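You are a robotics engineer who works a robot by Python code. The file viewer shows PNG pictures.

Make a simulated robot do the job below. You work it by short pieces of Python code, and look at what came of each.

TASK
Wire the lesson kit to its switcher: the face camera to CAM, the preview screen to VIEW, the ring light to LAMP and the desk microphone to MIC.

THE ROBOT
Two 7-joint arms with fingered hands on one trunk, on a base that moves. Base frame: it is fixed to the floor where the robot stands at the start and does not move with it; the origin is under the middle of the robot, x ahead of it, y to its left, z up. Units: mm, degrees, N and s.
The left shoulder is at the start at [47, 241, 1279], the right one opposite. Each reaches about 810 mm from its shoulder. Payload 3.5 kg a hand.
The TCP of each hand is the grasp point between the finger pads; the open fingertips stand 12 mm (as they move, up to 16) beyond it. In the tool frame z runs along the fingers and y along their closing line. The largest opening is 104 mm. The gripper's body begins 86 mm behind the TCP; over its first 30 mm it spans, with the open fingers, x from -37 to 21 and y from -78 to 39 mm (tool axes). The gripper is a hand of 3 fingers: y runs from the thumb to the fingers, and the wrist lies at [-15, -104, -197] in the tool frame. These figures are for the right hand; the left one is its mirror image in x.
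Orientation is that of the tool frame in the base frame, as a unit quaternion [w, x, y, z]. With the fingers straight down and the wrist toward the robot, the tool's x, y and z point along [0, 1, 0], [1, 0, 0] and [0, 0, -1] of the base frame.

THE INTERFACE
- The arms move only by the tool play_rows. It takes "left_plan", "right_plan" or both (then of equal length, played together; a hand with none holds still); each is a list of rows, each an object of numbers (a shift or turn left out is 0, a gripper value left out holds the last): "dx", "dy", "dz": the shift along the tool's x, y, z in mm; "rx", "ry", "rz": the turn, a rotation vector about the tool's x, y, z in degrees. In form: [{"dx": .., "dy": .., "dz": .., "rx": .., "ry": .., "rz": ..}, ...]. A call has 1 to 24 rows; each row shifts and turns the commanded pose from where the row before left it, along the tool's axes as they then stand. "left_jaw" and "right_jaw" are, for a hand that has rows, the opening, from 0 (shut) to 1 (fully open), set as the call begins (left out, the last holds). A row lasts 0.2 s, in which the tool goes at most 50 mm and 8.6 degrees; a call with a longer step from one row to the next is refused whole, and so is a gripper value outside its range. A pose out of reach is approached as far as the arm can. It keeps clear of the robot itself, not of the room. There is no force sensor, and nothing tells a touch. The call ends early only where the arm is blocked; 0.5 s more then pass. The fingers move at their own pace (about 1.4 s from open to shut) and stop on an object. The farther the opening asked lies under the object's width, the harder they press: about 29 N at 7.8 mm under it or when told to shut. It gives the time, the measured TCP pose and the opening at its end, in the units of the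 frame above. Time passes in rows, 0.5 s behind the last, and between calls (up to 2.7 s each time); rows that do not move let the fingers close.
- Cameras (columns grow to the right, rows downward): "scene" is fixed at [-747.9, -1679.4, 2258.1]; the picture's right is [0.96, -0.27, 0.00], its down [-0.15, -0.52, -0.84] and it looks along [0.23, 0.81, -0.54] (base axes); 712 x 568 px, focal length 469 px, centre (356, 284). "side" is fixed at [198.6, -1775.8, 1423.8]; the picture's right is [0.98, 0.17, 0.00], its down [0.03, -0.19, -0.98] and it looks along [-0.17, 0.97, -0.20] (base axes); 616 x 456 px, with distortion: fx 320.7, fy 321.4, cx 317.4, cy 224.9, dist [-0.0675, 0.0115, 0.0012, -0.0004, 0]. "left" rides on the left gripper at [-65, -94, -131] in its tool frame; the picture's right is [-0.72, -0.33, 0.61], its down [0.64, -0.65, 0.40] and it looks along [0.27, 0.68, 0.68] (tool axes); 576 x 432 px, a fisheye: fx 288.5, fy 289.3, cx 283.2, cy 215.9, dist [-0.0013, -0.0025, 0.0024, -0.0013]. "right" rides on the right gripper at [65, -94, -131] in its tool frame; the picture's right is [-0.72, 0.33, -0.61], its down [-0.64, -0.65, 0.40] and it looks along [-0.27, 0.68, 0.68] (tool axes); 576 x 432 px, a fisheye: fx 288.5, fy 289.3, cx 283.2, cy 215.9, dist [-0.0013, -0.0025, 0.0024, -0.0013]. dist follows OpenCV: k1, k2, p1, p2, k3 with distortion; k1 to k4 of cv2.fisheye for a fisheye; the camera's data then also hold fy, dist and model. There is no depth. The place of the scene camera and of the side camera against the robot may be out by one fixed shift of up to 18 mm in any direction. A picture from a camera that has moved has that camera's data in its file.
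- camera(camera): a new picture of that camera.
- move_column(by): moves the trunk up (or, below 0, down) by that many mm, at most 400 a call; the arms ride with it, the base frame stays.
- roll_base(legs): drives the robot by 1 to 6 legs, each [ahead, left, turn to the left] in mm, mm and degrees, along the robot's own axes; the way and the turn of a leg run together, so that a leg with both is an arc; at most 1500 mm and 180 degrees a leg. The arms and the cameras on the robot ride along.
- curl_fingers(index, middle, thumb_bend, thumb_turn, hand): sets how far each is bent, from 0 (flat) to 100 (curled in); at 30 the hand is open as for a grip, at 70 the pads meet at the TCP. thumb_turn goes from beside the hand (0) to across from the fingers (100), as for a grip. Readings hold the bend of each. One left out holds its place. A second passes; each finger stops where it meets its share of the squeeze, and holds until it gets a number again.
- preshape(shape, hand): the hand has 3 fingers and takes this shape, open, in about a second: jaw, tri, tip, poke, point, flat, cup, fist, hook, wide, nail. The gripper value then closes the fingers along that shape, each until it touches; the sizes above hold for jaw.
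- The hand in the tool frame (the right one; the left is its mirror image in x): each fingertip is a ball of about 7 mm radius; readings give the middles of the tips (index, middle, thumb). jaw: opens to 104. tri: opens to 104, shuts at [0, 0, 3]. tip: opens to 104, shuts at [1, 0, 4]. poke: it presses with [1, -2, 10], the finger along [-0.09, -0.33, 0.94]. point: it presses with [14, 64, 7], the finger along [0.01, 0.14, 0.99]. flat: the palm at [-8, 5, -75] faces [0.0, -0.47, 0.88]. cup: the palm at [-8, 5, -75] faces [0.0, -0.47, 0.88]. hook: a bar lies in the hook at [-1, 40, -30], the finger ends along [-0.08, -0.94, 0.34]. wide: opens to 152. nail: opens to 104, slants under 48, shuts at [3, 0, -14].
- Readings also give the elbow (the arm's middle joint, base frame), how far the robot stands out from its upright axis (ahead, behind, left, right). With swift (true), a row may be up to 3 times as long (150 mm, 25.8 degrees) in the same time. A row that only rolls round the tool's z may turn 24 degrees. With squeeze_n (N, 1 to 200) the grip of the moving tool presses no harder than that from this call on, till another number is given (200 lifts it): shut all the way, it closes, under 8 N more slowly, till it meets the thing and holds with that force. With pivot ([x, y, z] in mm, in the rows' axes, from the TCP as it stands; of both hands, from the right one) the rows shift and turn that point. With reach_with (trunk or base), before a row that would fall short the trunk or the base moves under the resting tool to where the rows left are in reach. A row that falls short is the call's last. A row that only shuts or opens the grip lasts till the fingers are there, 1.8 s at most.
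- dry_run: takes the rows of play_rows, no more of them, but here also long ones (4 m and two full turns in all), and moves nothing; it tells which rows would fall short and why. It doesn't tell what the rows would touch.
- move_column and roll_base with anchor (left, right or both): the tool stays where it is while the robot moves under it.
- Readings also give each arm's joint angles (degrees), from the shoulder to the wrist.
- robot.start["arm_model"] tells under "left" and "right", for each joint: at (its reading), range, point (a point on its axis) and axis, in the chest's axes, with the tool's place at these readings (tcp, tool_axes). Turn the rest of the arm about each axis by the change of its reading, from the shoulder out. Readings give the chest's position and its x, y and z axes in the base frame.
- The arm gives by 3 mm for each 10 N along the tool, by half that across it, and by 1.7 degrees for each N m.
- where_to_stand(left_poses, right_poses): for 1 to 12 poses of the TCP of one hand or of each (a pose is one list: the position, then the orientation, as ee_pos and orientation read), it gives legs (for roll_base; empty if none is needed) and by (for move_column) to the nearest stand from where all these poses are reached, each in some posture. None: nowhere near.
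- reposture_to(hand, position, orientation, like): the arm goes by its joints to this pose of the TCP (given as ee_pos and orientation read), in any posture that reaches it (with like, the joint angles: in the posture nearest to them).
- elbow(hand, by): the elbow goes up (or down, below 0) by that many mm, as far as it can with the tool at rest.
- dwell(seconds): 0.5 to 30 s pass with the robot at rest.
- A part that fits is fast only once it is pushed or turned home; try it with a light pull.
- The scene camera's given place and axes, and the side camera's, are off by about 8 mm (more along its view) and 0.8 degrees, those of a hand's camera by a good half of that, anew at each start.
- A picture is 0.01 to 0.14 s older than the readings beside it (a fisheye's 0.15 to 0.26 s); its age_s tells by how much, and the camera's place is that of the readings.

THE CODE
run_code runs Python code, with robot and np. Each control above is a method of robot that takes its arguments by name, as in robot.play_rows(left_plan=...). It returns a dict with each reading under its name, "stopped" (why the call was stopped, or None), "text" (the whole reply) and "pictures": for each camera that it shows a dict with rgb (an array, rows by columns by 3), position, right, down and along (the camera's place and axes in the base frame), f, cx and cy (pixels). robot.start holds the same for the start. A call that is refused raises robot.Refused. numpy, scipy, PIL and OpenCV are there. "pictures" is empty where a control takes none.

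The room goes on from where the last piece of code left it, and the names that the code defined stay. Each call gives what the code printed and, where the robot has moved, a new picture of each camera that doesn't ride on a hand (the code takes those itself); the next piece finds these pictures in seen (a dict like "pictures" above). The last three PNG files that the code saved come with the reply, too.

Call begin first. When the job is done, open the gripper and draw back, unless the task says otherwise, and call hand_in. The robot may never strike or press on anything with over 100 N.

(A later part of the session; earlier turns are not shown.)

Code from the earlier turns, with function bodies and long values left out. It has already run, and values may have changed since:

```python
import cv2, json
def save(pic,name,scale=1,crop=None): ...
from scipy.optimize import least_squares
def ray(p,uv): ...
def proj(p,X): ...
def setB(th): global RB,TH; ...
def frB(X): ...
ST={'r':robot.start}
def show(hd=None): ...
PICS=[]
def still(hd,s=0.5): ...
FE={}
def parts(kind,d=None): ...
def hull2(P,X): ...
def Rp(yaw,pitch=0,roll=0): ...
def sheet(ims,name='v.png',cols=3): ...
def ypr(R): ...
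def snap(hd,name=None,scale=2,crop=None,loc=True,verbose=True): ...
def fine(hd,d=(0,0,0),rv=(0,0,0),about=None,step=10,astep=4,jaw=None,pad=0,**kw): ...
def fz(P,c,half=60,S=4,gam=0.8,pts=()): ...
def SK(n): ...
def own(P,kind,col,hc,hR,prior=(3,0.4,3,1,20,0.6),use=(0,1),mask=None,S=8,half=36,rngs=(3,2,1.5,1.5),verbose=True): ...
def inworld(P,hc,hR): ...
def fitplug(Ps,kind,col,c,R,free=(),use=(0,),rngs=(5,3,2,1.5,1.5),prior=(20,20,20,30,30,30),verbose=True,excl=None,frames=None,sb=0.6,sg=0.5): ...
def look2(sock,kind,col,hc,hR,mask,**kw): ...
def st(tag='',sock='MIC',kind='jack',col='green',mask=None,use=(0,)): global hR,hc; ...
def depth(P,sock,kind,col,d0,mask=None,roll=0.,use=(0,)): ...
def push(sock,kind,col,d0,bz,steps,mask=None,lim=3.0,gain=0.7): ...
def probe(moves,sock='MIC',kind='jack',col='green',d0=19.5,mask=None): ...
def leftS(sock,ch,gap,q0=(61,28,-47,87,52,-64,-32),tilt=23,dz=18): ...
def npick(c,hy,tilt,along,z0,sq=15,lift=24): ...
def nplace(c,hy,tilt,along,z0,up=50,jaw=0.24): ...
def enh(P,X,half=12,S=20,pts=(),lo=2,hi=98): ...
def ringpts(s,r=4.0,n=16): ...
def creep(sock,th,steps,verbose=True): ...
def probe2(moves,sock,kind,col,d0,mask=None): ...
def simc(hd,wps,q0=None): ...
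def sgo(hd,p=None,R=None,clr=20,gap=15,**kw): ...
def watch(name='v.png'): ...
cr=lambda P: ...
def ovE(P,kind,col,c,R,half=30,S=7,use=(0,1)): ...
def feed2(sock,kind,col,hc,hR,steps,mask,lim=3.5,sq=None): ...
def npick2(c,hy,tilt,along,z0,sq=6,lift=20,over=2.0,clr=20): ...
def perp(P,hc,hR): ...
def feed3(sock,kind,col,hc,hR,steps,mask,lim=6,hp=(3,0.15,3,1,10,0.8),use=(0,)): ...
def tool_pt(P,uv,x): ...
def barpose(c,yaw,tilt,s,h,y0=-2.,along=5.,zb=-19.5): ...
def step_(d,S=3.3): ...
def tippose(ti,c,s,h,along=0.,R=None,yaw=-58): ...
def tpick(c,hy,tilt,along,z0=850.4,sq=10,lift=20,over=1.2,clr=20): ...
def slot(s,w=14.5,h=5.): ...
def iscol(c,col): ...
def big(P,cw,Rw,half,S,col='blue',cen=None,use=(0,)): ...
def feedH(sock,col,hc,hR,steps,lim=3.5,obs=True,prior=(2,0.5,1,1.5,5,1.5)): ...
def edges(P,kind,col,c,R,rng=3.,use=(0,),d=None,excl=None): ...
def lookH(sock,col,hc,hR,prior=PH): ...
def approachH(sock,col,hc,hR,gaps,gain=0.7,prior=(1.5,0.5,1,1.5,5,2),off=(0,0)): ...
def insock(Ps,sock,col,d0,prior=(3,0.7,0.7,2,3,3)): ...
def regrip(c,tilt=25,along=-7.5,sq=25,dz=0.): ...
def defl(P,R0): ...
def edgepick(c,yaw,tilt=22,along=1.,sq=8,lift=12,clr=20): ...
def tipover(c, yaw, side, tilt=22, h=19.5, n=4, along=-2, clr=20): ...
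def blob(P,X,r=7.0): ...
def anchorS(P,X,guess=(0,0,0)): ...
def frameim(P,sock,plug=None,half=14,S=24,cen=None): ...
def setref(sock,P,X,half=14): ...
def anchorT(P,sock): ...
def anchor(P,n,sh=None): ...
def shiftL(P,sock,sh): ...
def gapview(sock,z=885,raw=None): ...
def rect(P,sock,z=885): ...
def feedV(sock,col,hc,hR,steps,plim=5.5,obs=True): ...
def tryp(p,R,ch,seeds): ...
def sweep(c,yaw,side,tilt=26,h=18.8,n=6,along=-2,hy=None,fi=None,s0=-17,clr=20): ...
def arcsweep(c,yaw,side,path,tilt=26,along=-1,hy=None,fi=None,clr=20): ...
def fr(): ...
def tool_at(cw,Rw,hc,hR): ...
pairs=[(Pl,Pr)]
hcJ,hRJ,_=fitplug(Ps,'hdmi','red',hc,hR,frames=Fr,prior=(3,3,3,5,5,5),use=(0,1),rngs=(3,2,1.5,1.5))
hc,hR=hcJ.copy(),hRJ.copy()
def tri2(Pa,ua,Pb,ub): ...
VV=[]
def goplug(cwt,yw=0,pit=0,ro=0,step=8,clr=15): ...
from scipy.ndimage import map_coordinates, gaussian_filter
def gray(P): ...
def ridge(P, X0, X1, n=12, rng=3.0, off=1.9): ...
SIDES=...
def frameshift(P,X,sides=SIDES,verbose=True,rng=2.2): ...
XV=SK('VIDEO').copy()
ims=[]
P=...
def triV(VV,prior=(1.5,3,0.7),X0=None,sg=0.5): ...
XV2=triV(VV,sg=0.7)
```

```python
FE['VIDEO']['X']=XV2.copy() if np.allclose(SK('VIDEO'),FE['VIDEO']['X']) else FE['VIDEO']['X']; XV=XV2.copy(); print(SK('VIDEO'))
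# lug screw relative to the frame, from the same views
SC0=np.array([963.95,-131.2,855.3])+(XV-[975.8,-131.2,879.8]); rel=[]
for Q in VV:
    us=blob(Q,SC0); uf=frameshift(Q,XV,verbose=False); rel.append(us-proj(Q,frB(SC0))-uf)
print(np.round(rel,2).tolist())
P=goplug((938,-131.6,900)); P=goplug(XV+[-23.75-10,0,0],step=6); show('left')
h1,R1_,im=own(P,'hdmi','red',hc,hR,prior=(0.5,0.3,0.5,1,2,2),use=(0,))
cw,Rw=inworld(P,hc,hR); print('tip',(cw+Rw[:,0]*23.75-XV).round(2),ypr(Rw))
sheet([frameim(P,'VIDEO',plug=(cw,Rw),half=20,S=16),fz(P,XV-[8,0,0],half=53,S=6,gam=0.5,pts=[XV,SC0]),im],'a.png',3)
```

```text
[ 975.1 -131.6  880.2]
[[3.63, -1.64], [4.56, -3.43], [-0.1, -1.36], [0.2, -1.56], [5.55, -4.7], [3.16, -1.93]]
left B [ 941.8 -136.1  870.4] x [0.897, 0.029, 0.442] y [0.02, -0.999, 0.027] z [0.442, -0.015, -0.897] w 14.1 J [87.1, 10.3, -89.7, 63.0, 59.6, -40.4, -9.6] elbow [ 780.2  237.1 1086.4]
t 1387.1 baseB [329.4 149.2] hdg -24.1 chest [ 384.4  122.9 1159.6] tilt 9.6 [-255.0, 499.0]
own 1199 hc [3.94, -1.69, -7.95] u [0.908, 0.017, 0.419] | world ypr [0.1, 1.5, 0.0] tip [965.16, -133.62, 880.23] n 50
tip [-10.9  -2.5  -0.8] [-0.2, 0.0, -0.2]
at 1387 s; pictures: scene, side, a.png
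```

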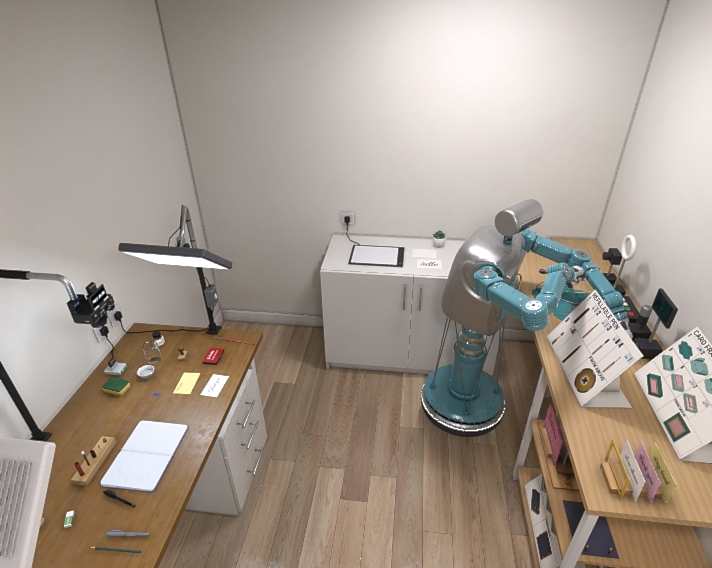

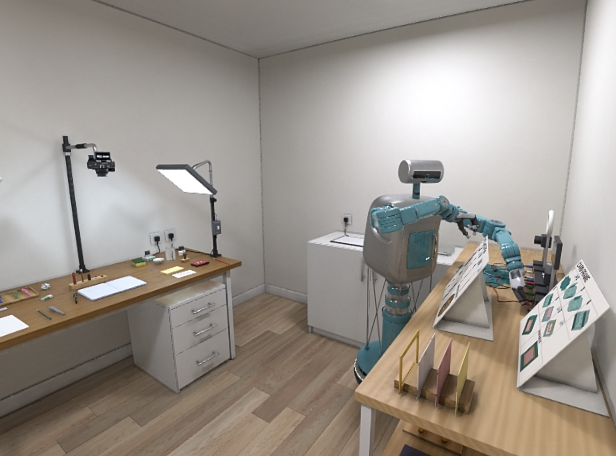

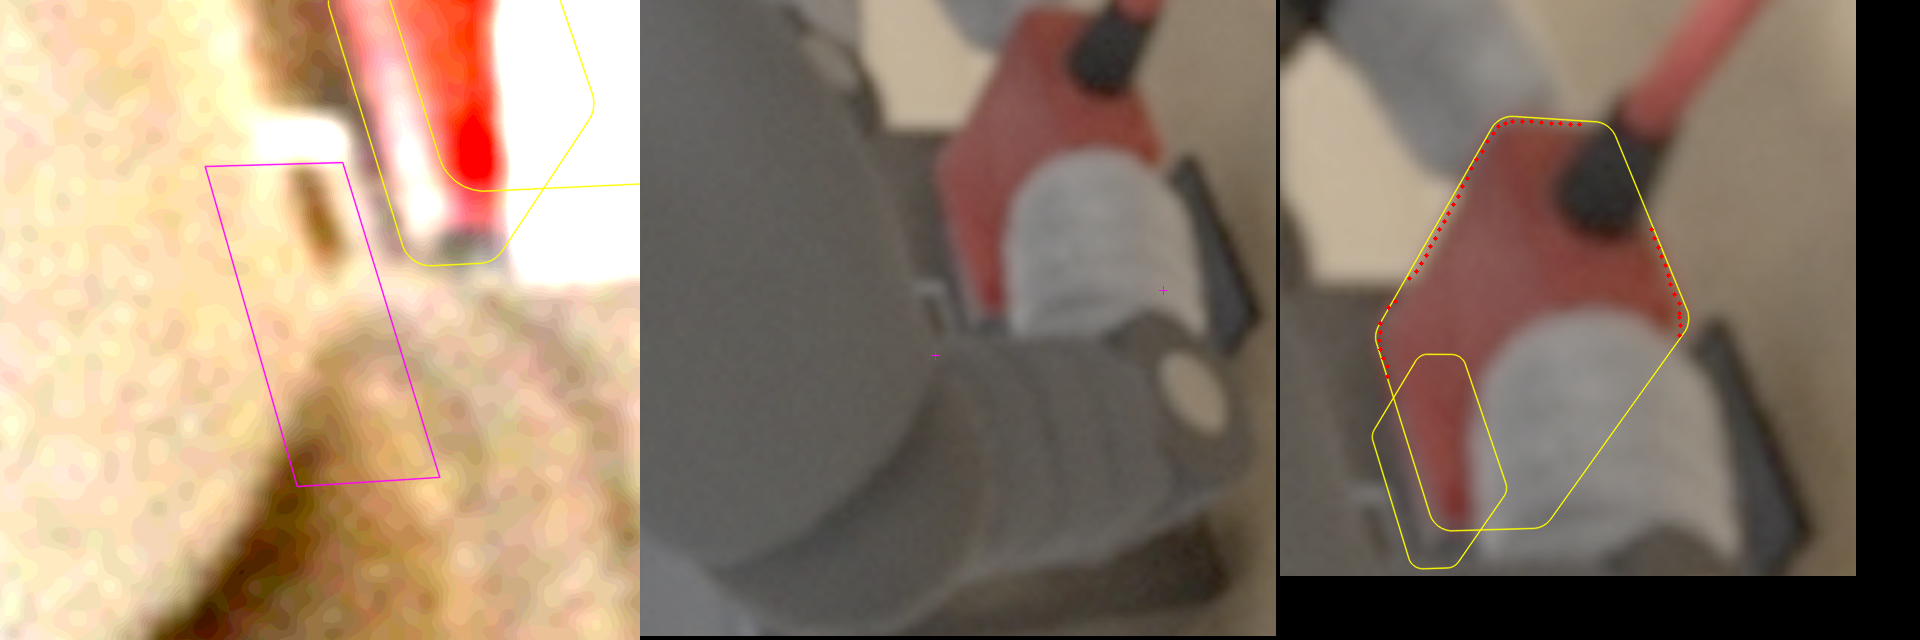

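```python
ids=[1179]+[q[0]['id'] for q in pairs[:2]]+[1190,1191,1192,1197,1198,1199]; ims=[]
for i in ids:
    Q=PICS[i]; Q['ex']=None; cw,Rw=inworld(Q,hc,hR); im=big(Q,cw,Rw,32,6,'red'); cv2.putText(im,str(i),(5,20),0,0.6,(0,255,255),2); ims.append(im)
    h1,R1_,_=fitplug([Q],'hdmi','red',hc,hR,frames=[Q['T']],prior=(0.5,0.3,0.5,1,2,2),rngs=(2,1.5,1.5),verbose=False); print(i,(h1-hc).round(2),ypr(hR.T@R1_),((h1+R1_[:,0]*23.75-hc-hR[:,0]*23.75)@hR).round(2))
sheet(ims,'a.png',5)
```

```text
1179 [ 0.1 -0.1  0.1] [0.2, -1.3, 0.4] [ 0.1  0.2 -0.6]
1181 [ 0.  -0.1  0.2] [0.5, -1.1, 0.2] [ 0.1  0.3 -0.6]
1183 [ 0.2  0.  -0.1] [-2.2, 0.6, -0.2] [ 0.1 -0.9  0.4]
1190 [ 0.7 -0.2  0.1] [0.3, 1.1, -0.1] [0.7 0.4 0.7]
1191 [ 0.3 -0.3  0.5] [-0.3, -0.3, -0.7] [ 0.5  0.2 -0.4]
1192 [ 0.5 -0.2  0.3] [1.0, 0.4, -0.3] [0.6 0.6 0.2]
1197 [ 0.7 -0.2  0.2] [0.2, 1.5, -0.3] [0.7 0.3 0.8]
1198 [ 0.9 -0.3  0.2] [0.7, 1.8, 0.1] [0.9 0.7 0.9]
1199 [ 0.9 -0.3  0.2] [-0.0, 1.6, 0.1] [0.8 0.3 0.9]
at 1387 s; pictures: a.png
```

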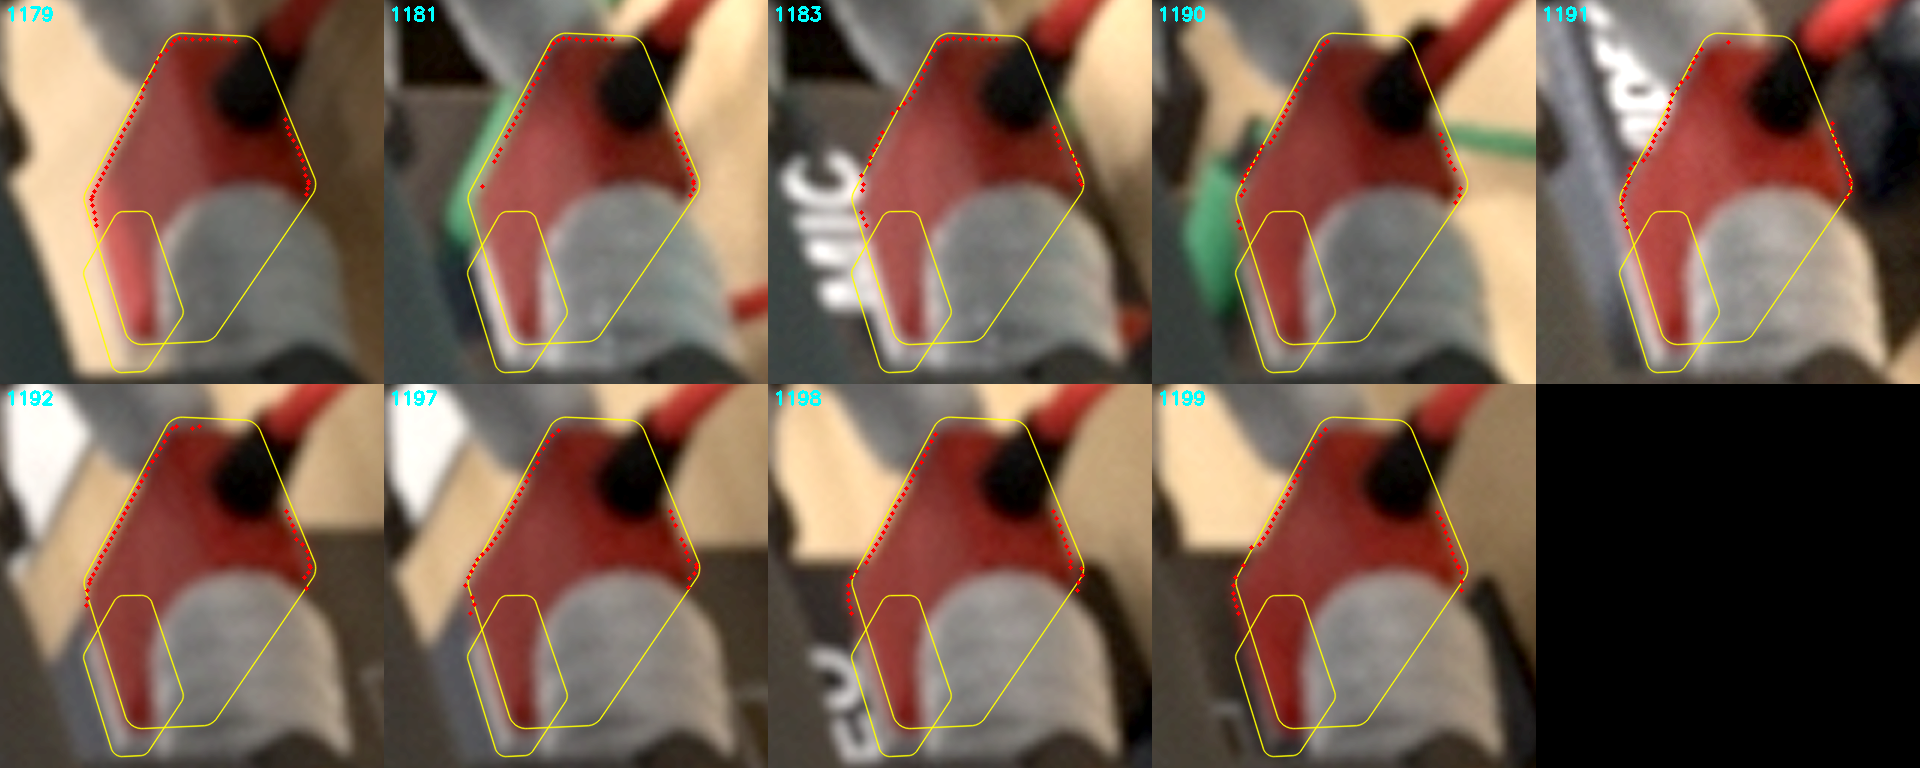

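```python
Qs=[PICS[i] for i in (1190,1191,1192,1193,1194,1196,1197,1198,1199)]
for Q in Qs: Q['ex']=None
hc,hR,_=fitplug(Qs,'hdmi','red',hcJ,hRJ,frames=[Q['T'] for Q in Qs],prior=(0.5,0.1,0.15,0.3,0.5,0.5),rngs=(2,1.5,1.5)); print(((hc+hR[:,0]*23.75-hcJ-hRJ[:,0]*23.75)@hRJ).round(2))
SR={'right':([0,-8,-1.5],[0,-8,2.0])}; STOP={'top':([0,-6.5,3.25],[0,-1,3.25])}; SBOT={'bot':([0,-6.5,-3.25],[0,-1.5,-3.25])}
def vlook(P=None,sides=None,rng=2.4):
    P=P or snap('left',verbose=False); cw,Rw=inworld(P,hc,hR); e=cw+Rw[:,0]*23.75-XV
    if sides is None: sides={**SR,**(STOP if e[0]>-5.5 else SBOT)}
    sh=frameshift(P,XV,sides,rng=rng); u=proj(P,frB(XV)); D=np.linalg.norm(frB(XV)-P['position']); dp=RB.T@((ray(P,u)-ray(P,u+sh))*D)
    los=RB.T@ray(P,u); ea=e+dp-los*dp[0]/los[0]
    print('   kin',e.round(2).tolist(),'fused',(e+dp).round(2).tolist(),'a-fixed',ea.round(2).tolist(),'ypr',ypr(Rw),'w',ST['r']['left_width'],'los',los.round(2).tolist())
    im=enh(P,XV+[0,-3,0],half=16,S=14,lo=1,hi=75); o_=proj(P,frB(XV+[0,-3,0]))-16
    Qd=np.array([XV+[0,y*8,z*3.25] for y,z in((-1,-1),(-1,1),(1,1),(1,-1))]); cv2.polylines(im,[np.round((proj(P,frB(Qd))+sh-o_)*14*16).astype(np.int32)],True,(255,0,255),1,cv2.LINE_AA,4)
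    for p_ in parts('hdmi')[:2]:
        idx,uv=hull2(P,cw+p_@Rw.T); cv2.polylines(im,[np.round((uv[idx]-o_)*14*16).astype(np.int32)],True,(255,255,0),1,cv2.LINE_AA,4)
    return P,e,e+dp,im
P,e,ef,im=vlook(P); ims=[im]
for g in (7.,4.):
    fine('left',[-g-ef[0],-0.8*ef[1],-0.8*ef[2]],step=1.5,pad=2); P,e,ef,im=vlook(); ims.append(im)
sheet(ims,'a.png',3)
```

```text
hdmi red c [3.84, -1.58, -7.8] ypr [0.9, 25.8, -178.9] n [49, 52, 50, 49, 51, 44, 49, 52, 51] med px 0.18 sd [0.07, 0.08, 0.11, 0.27, 0.24, 0.3] {} bias [-0.5, -0.3, -0.6, -0.4, -0.6, -0.4, -0.5, -0.5, -0.6]
[0.9 0.4 0.2]
1199 [('right', np.float64(1.6), np.float64(7.6)), ('bot', np.float64(0.35), np.float64(5.4))] shift [-0.8 -1.6]
   kin [-9.99, -2.06, -0.57] fused [-9.61, -1.0, -1.05] a-fixed [-9.99, -0.78, -0.85] ypr [0.3, 0.4, -0.1] w 14.1 los [0.79, -0.46, -0.4]
1200 [('right', np.float64(-0.9), np.float64(11.9)), ('bot', np.float64(-0.6), np.float64(8.9))] shift [0.9 0.9]
   kin [-7.34, 0.26, 0.31] fused [-7.47, -0.4, 0.84] a-fixed [-7.34, -0.48, 0.78] ypr [0.3, 0.4, -0.0] w 14.1 los [0.78, -0.47, -0.41]
1201 [('right', np.float64(-0.3), np.float64(13.2)), ('top', np.float64(0.35), np.float64(7.2))] shift [-0.3  0.3]
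   kin [-3.83, 0.52, -0.45] fused [-4.0, 0.4, -0.63] a-fixed [-3.83, 0.29, -0.72] ypr [0.3, 0.5, -0.1] w 14.1 los [0.77, -0.48, -0.41]
at 1389 s; pictures: scene, side, a.png
```

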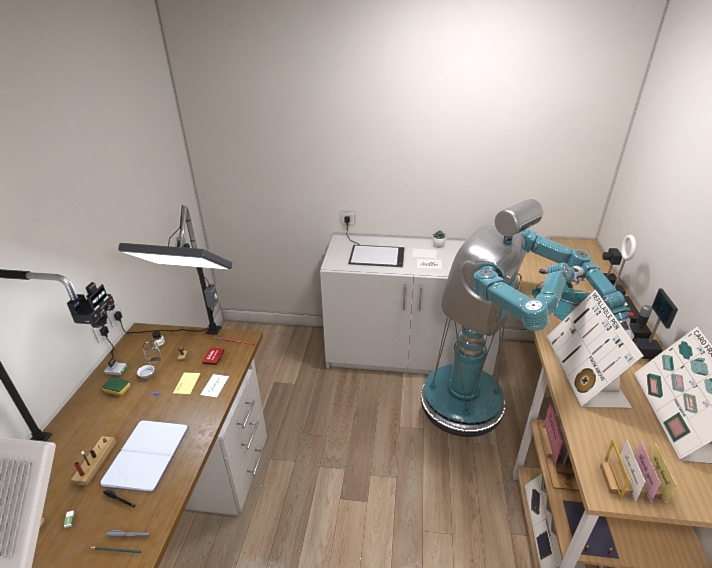

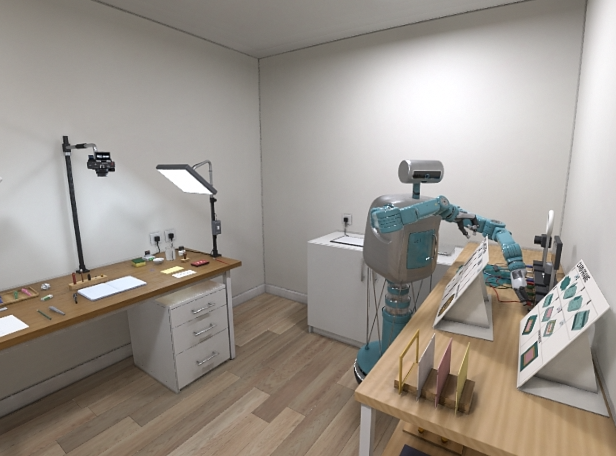

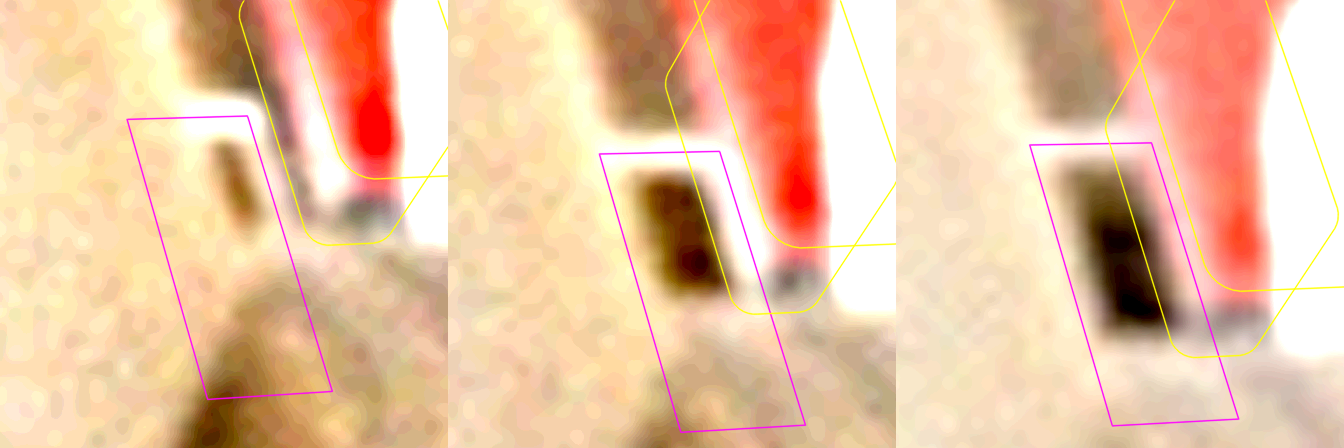

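```python
ims=[]
fine('left',[2.0,-0.2,0.4],step=1.,pad=2); P,e,ef,im=vlook(); ims.append(im)
fine('left',[min(1.5,-0.5-ef[0]),-0.6*ef[1],-0.6*ef[2]],step=1.,pad=2); P,e,ef,im=vlook(); ims.append(im)
sheet(ims+[fz(P,XV-[8,0,0],half=56,S=4,gam=0.5)],'a.png',3)
```

```text
1202 [('right', np.float64(-0.4), np.float64(9.5)), ('top', np.float64(1.5), np.float64(8.0))] shift [-1.4  0.4]
   kin [-0.88, 0.36, -0.52] fused [-1.35, 0.36, -1.39] a-fixed [-0.88, 0.06, -1.65] ypr [0.3, 0.4, -0.0] w 14.1 los [0.77, -0.49, -0.41]
1203 [('right', np.float64(0.25), np.float64(5.0)), ('top', np.float64(-1.1), np.float64(4.4))] shift [ 1.1 -0.3]
   kin [0.74, -0.29, -0.59] fused [1.08, -0.32, 0.05] a-fixed [0.74, -0.11, 0.23] ypr [0.3, 0.4, -0.1] w 14.1 los [0.77, -0.49, -0.42]
at 1391 s; pictures: scene, side, a.png
```

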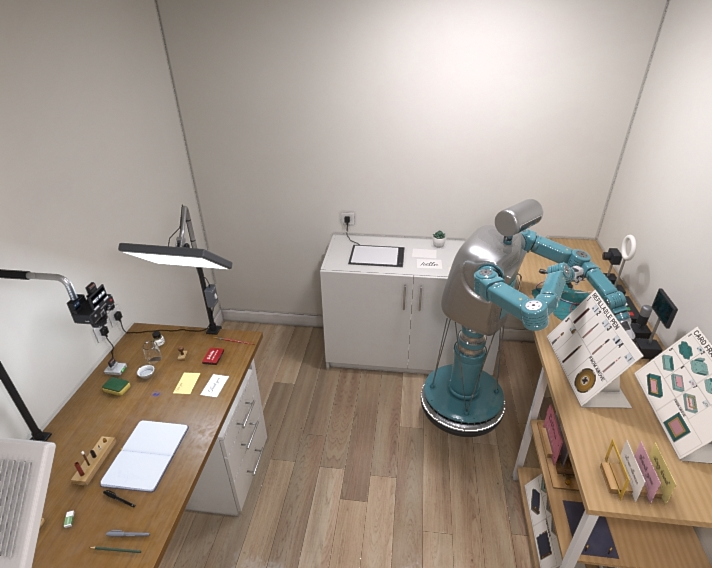

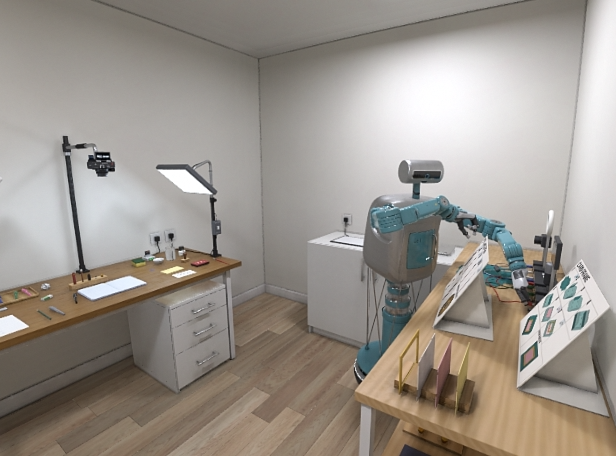

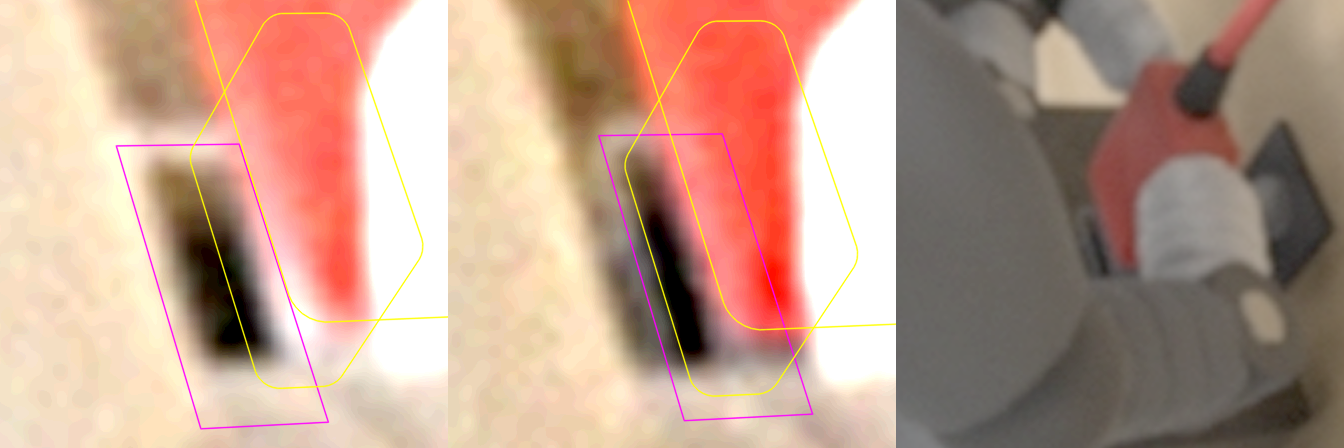

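```python
FS={'cmd':0.,'a0':P['T'][0][0],'h':(hc.copy(),hR.copy())}
def feed(steps,lim=3.):
    ims=[]
    for s in steps:
        s=list(s) if np.ndim(s) else [s,0,0]
        res=fine('left',s,step=1.,pad=2); FS['cmd']+=s[0]; P=snap('left',verbose=False); P['ex']=None
        h1,R1_,_=fitplug([P],'hdmi','red',*FS['h'],frames=[P['T']],prior=(1.0,0.3,0.5,1,3,2),rngs=(2.5,1.5,1.5),verbose=False); FS['h']=(h1,R1_)
        cw,Rw=inworld(P,h1,R1_); lag=FS['cmd']-(P['T'][0][0]-FS['a0'])
        print(s,'cmd',round(FS['cmd'],1),'lag',round(lag,1),'tcp',(P['T'][0]-XV).round(1).tolist(),'tip',(cw+Rw[:,0]*23.75-XV).round(1).tolist(),'ypr',ypr(Rw),'dh',((h1-hc)@hR).round(1).tolist(),'w',ST['r']['left_width'],res['stopped'])
        ims.append(np.vstack([enh(P,XV+[0,-3,0],half=16,S=12,lo=1,hi=75),fz(P,XV-[8,0,0],half=48,S=4,gam=0.5)]))
        if res['stopped'] or lag>lim: print('resistance'); break
    return P,ims
P,ims=feed([[1.3,0.2,0],[1.3,0.1,0],[1.3,0.2,0]]); sheet(ims,'a.png',5)
```

```text
[1.3, 0.2, 0] cmd 1.3 lag 0.8 tcp [-22.5, -1.9, -8.7] tip [1.5, -0.0, 0.5] ypr [-0.2, 1.9, -0.2] dh [0.3, 0.1, -0.1] w 14.4 None
[1.3, 0.1, 0] cmd 2.6 lag 1.7 tcp [-22.1, -1.7, -8.3] tip [2.0, 0.3, 0.2] ypr [0.2, 0.3, -0.4] dh [0.3, 0.2, -0.2] w 14.3 None
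[1.3, 0.2, 0] cmd 3.9 lag 1.5 tcp [-20.6, 0.6, -7.7] tip [2.9, 1.8, 1.1] ypr [-1.3, 0.3, -0.1] dh [-0.2, -0.0, -0.1] w 14.0 None
at 1394 s; pictures: scene, side, a.png
```

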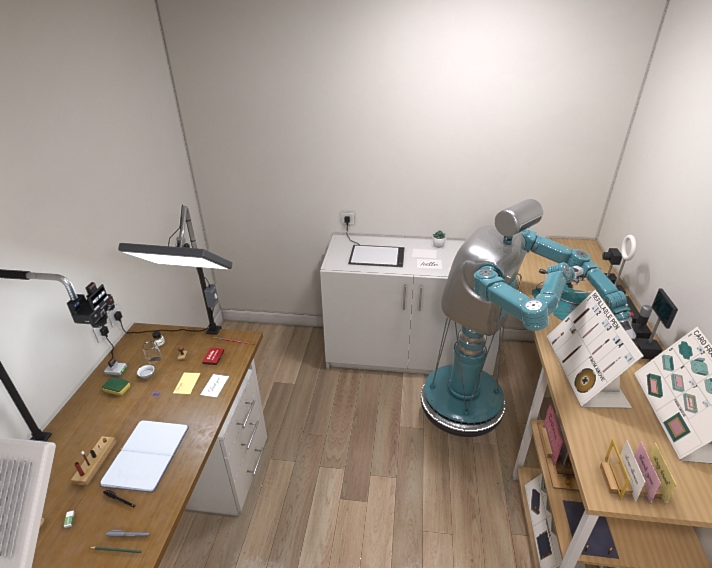

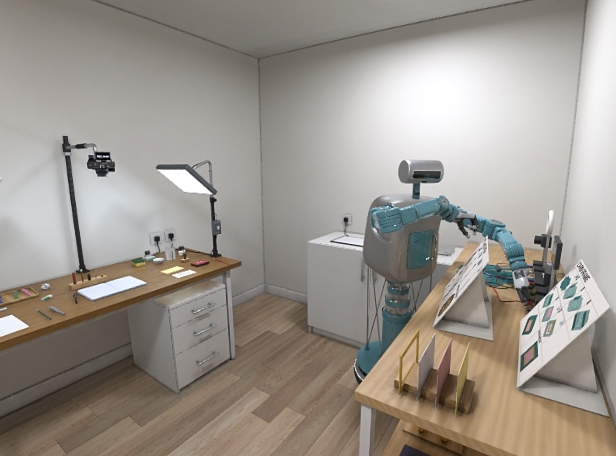

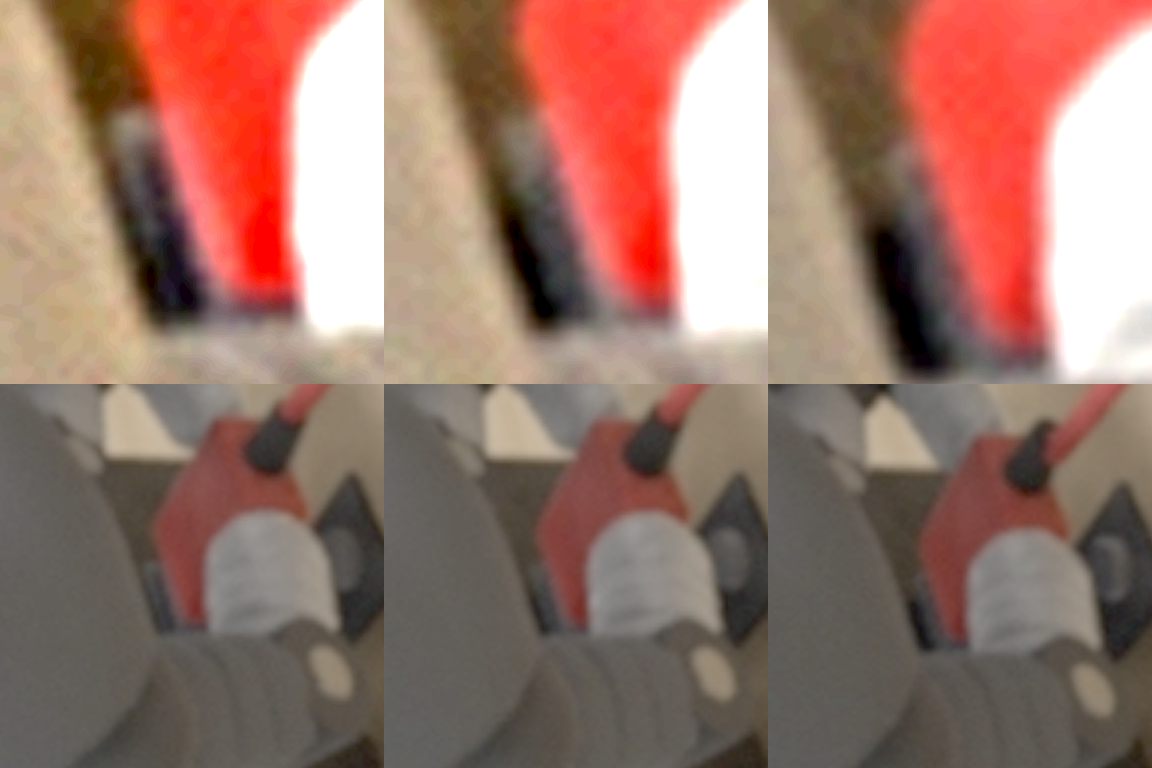

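```python
def raw(P,u0=(282,290),half=48,S=4,gam=0.5):
    g=np.arange(int(2*half*S))/S; GX,GY=np.meshgrid(g+u0[0]-half,g+u0[1]-half)
    im=cv2.remap(np.asarray(P['rgb']),GX.astype(np.float32),GY.astype(np.float32),cv2.INTER_CUBIC); return (255*(im/255.)**gam).astype(np.uint8)
ids=list(range(1201,P['id']+1)); ims=[]
for i in ids:
    im=raw(PICS[i],S=6); cv2.putText(im,str(i),(5,20),0,0.6,(0,255,255),2)
    for x in range(0,576,48):
        for y in range(0,576,48): cv2.circle(im,(x,y),1,(0,255,0),-1)
    ims.append(im)
sheet(ims,'a.png',3)
```

```text
at 1394 s; pictures: a.png
```

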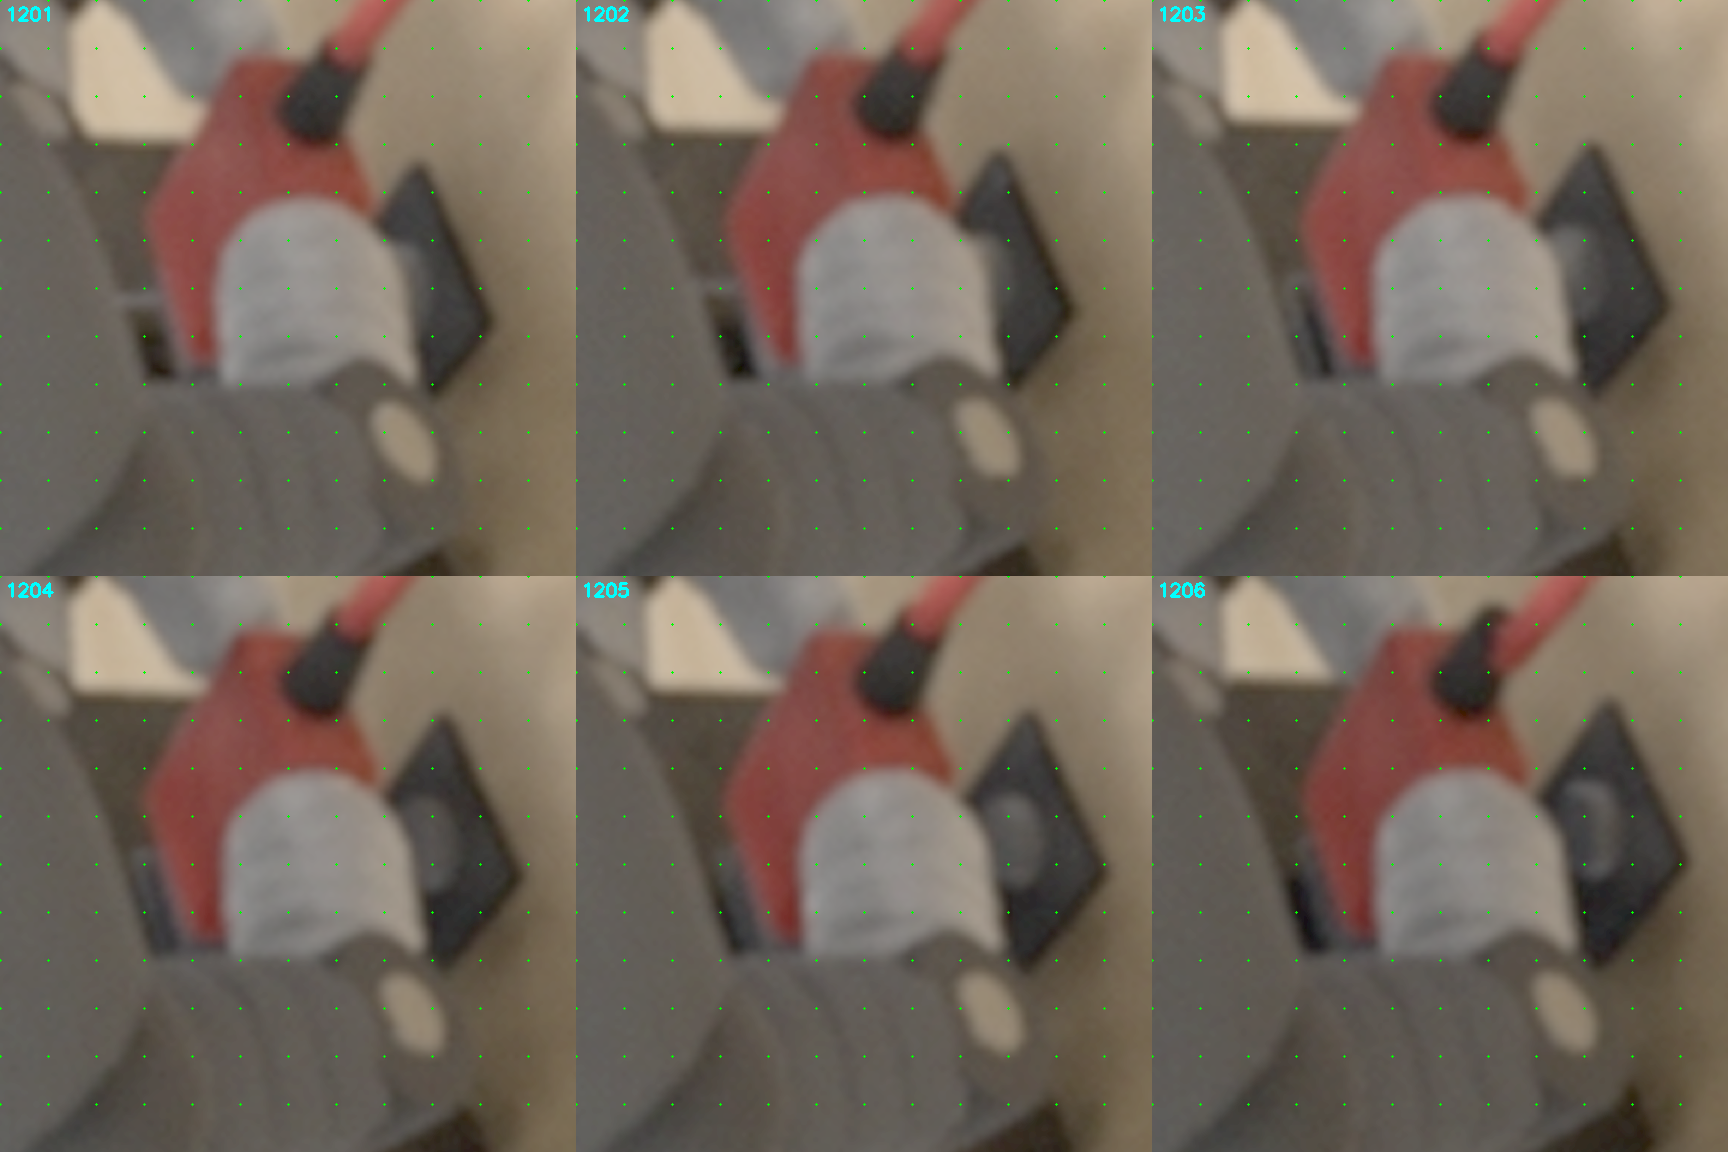

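```python
def lugshift(P,ref,guess=(0,0)):
    G0=gray(ref); G1=gray(P); u0=np.array([282-48,290-48.])
    # band along the lug's two outer edges and its top corner, in the reference picture (1203)
    pts=[]
    for (a,b) in (((443,145),(517,303)),((517,303),(462,372)),((443,145),(405,195))):
        a=np.array(a)/6+u0; b=np.array(b)/6+u0; t=(b-a)/np.linalg.norm(b-a); n=np.array([-t[1],t[0]])
        for s in np.linspace(0,1,25):
            for k in np.linspace(-2.5,2.5,11): pts.append(a+(b-a)*s+n*k)
    pts=np.array(pts); v0=map_coordinates(G0,[pts[:,1],pts[:,0]],order=1); v0=(v0-v0.mean())/v0.std()
    def f(x):
        v=map_coordinates(G1,[pts[:,1]+x[1],pts[:,0]+x[0]],order=1); return (v-v.mean())/v.std()-v0
    best=min(((np.sum(f((x,y))**2),x,y) for x in np.arange(-6,14) for y in np.arange(-14,6)))
    s=least_squares(f,best[1:],diff_step=None,x_scale=1.0); return s.x,float(np.mean(s.fun**2))
REFV=PICS[1203]; XL=np.array([956.,-135,853]); u0=proj(REFV,frB(XL)); JL=np.array([proj(REFV,frB(XL-d))-u0 for d in np.eye(3)]).T; print(JL.round(2), (u0-[234,242])*6)
def lug(P):
    s,r=lugshift(P,REFV); ab=np.linalg.solve(JL[:,:2],s); az=np.linalg.solve(JL[:,[0,2]],s); a=np.linalg.lstsq(JL[:,:1],s,rcond=None)[0]
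    print('   lug',P['id'],s.round(2),round(r,3),'a only',a.round(2),'a,b',ab.round(2),'a,z',az.round(2),'kin',(P['T'][0]-REFV['T'][0]).round(2)); return a[0]
for i in range(1200,P['id']+1): lug(PICS[i])
```

```text
[[ 0.7 -0.5  1.2]
 [-0.9 -1.2 -0. ]] [446.5 208.7]
   lug 1200 [-4.1  6.3] 0.108 a only [-6.6] a,b [-6.5 -0.3] a,z [-6.9  0.3] kin [-8.1  0.6  0.9]
   lug 1201 [-3.7  2.9] 0.035 a only [-4.] a,b [-4.7  1.2] a,z [-3.1 -1.3] kin [-4.6  0.8  0.1]
   lug 1202 [-2.8  1. ] 0.029 a only [-2.2] a,b [-3.1  1.5] a,z [-1.1 -1.7] kin [-1.6  0.7  0.1]
   lug 1203 [0. 0.] 0.0 a only [-0.] a,b [-0. -0.] a,z [-0.  0.] kin [0. 0. 0.]
   lug 1204 [ 0.5 -0.8] 0.004 a only [0.8] a,b [0.8 0. ] a,z [ 0.8 -0. ] kin [0.5 0.4 0.7]
   lug 1205 [ 2.  -1.4] 0.012 a only [2.] a,b [ 2.5 -0.8] a,z [1.4 0.8] kin [0.9 0.5 1.1]
   lug 1206 [ 2.7 -3.2] 0.023 a only [3.7] a,b [ 3.9 -0.3] a,z [3.5 0.4] kin [2.4 2.8 1.8]
at 1394 s; pictures: none, as the robot has not moved
```

```python
def feed2(steps,lim=3.):
    ims=[]
    for s in steps:
        s=list(s) if np.ndim(s) else [s,0,0]
        res=fine('left',s,step=1.,pad=2); FS['cmd']+=s[0]; P=snap('left',verbose=False); P['ex']=None
        h1,R1_,_=fitplug([P],'hdmi','red',*FS['h'],frames=[P['T']],prior=(1.0,0.3,0.5,1,3,2),rngs=(2.5,1.5,1.5),verbose=False); FS['h']=(h1,R1_)
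        adv=lug(P); cw,Rw=inworld(P,h1,R1_); dh=(h1-hc)@hR; lag=FS['cmd']-adv
        print(s,'cmd',round(FS['cmd'],1),'lag',round(lag,1),'depth',round(0.9+adv+dh[0],1),'kin tip',(cw+Rw[:,0]*23.75-XV).round(1).tolist(),'ypr',ypr(Rw),'dh',dh.round(1).tolist(),'w',ST['r']['left_width'],res['stopped'])
        ims.append(raw(P,S=5))
        if res['stopped'] or lag>lim: print('resistance'); break
    return P,ims
P,ims=feed2([[1.2,0.2,0],[1.2,0.2,0],[1.2,0.2,0]],lim=2.5); sheet(ims,'a.png',4)
```

```text
lug 1207 [ 2.4 -3.3] 0.024 a only [3.6] a,b [ 3.6 -0.1] a,z [3.5 0.1] kin [2.7 0.7 1. ]
[1.2, 0.2, 0] cmd 5.1 lag 1.5 depth 4.1 kin tip [3.0, -0.7, 0.8] ypr [-2.0, 1.2, 0.1] dh [-0.4, -0.1, 0.0] w 13.6 None
   lug 1208 [ 3.2 -7.4] 0.067 a only [6.9] a,b [6.1 1.5] a,z [ 8.  -1.7] kin [3.8 0.8 1.5]
[1.2, 0.2, 0] cmd 6.3 lag -0.6 depth 5.8 kin tip [2.4, -1.9, 0.7] ypr [-4.8, 1.6, 0.2] dh [-2.0, -0.3, -0.6] w 13.5 None
   lug 1209 [ 3.9 -6.3] 0.058 a only [6.5] a,b [6.3 0.5] a,z [ 6.9 -0.5] kin [5.  1.7 0.6]
[1.2, 0.2, 0] cmd 7.5 lag 1.0 depth 4.7 kin tip [2.9, -1.2, -0.1] ypr [-4.7, 1.5, 0.6] dh [-2.8, -0.5, -0.6] w 12.5 None
at 1399 s; pictures: scene, side, a.png
```

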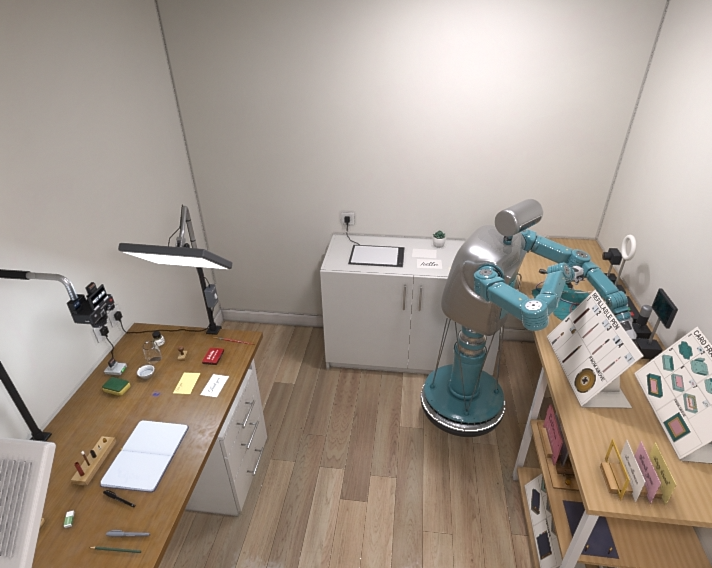

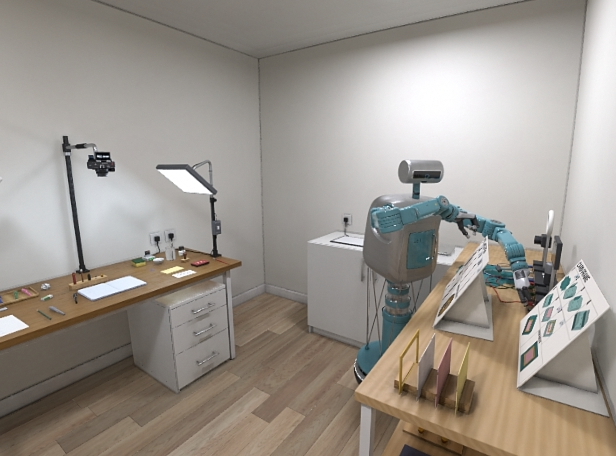

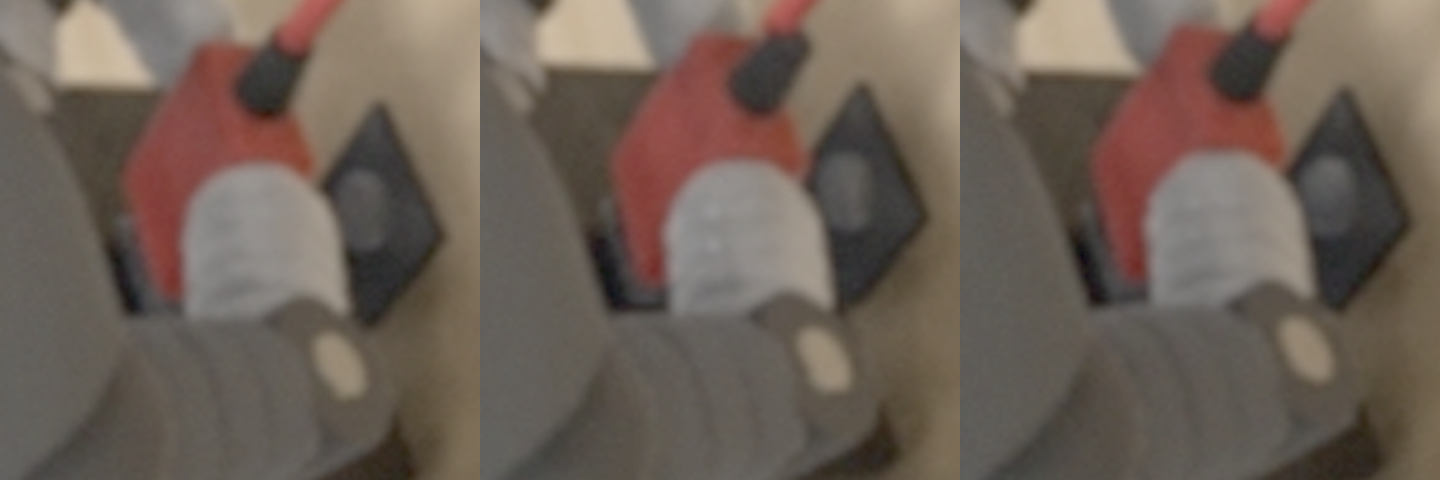

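```python
def rawe(P,u0=(266,286),half=22,S=11,lo=1,hi=70):
    g=np.arange(int(2*half*S))/S; GX,GY=np.meshgrid(g+u0[0]-half,g+u0[1]-half)
    im=cv2.remap(np.asarray(P['rgb']).astype(np.float32),GX.astype(np.float32),GY.astype(np.float32),cv2.INTER_CUBIC); a,b=np.percentile(im,[lo,hi])
    im=np.clip((im-a)/(b-a)*220,0,255).astype(np.uint8); cv2.putText(im,str(P['id']),(5,20),0,0.6,(0,255,255),2); return im
sheet([rawe(PICS[i]) for i in range(1202,1210)],'a.png',4)
for i in range(1203,1210): print(i,PICS[i]['tips'].round(1).tolist(),ypr(PICS[i]['T'][1]@hR))
ims=[]
for i in (1203,1206,1207,1209):
    Q=PICS[i]; h1,R1_,_=fitplug([Q],'hdmi','red',*(FS['h'] if i>1207 else (hc,hR)),frames=[Q['T']],prior=(2.0,1,1,2,4,4),rngs=(2.5,1.5,1.5)); cw,Rw=inworld(Q,h1,R1_); ims.append(big(Q,cw,Rw,32,7,'red'))
sheet(ims,'b.png',4)
```

```text
1203 [[-2.8, 13.3, -13.7], [9.4, -3.0, -57.9], [-3.2, -16.4, -16.0]] [0.3, 0.4, -0.1]
1204 [[-2.8, 13.3, -13.7], [9.4, -3.0, -57.9], [-2.5, -17.1, -14.2]] [0.3, 0.5, -0.1]
1205 [[-3.0, 14.4, -13.7], [9.4, -3.0, -57.9], [-2.5, -17.1, -14.2]] [0.3, 0.4, -0.0]
1206 [[-5.0, 13.7, -14.2], [9.4, -3.0, -57.9], [-2.6, -16.3, -15.2]] [0.4, 0.5, 0.0]
1207 [[-2.1, 14.8, -13.2], [8.7, -2.5, -58.7], [-1.8, -16.0, -13.7]] [0.2, 0.5, -0.0]
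1208 [[-2.1, 14.8, -13.2], [8.7, -2.5, -58.7], [-1.8, -16.0, -13.7]] [0.2, 0.6, -0.0]
1209 [[-7.4, 13.1, -12.5], [8.7, -2.5, -58.7], [-4.0, -16.1, -15.1]] [0.3, 0.5, -0.0]
hdmi red c [3.87, -1.83, -7.66] ypr [1.2, 25.5, -178.8] n [47] med px 0.13 sd [0.43, 0.63, 0.77, 1.37, 1.02, 1.3] {} bias [0.1]
hdmi red c [3.58, -1.43, -7.87] ypr [3.0, 25.7, -179.7] n [47] med px 0.16 sd [0.43, 0.63, 0.76, 1.3, 1.06, 1.29] {} bias [-0.2]
hdmi red c [3.53, -1.36, -7.93] ypr [3.0, 24.9, -179.5] n [49] med px 0.15 sd [0.43, 0.63, 0.76, 1.35, 1.06, 1.28] {} bias [-0.1]
hdmi red c [1.05, -1.06, -8.59] ypr [5.9, 24.3, -179.8] n [48] med px 0.12 sd [0.42, 0.63, 0.76, 1.38, 1.07, 1.17] {} bias [-0.0]
at 1399 s; pictures: a.png, b.png
```

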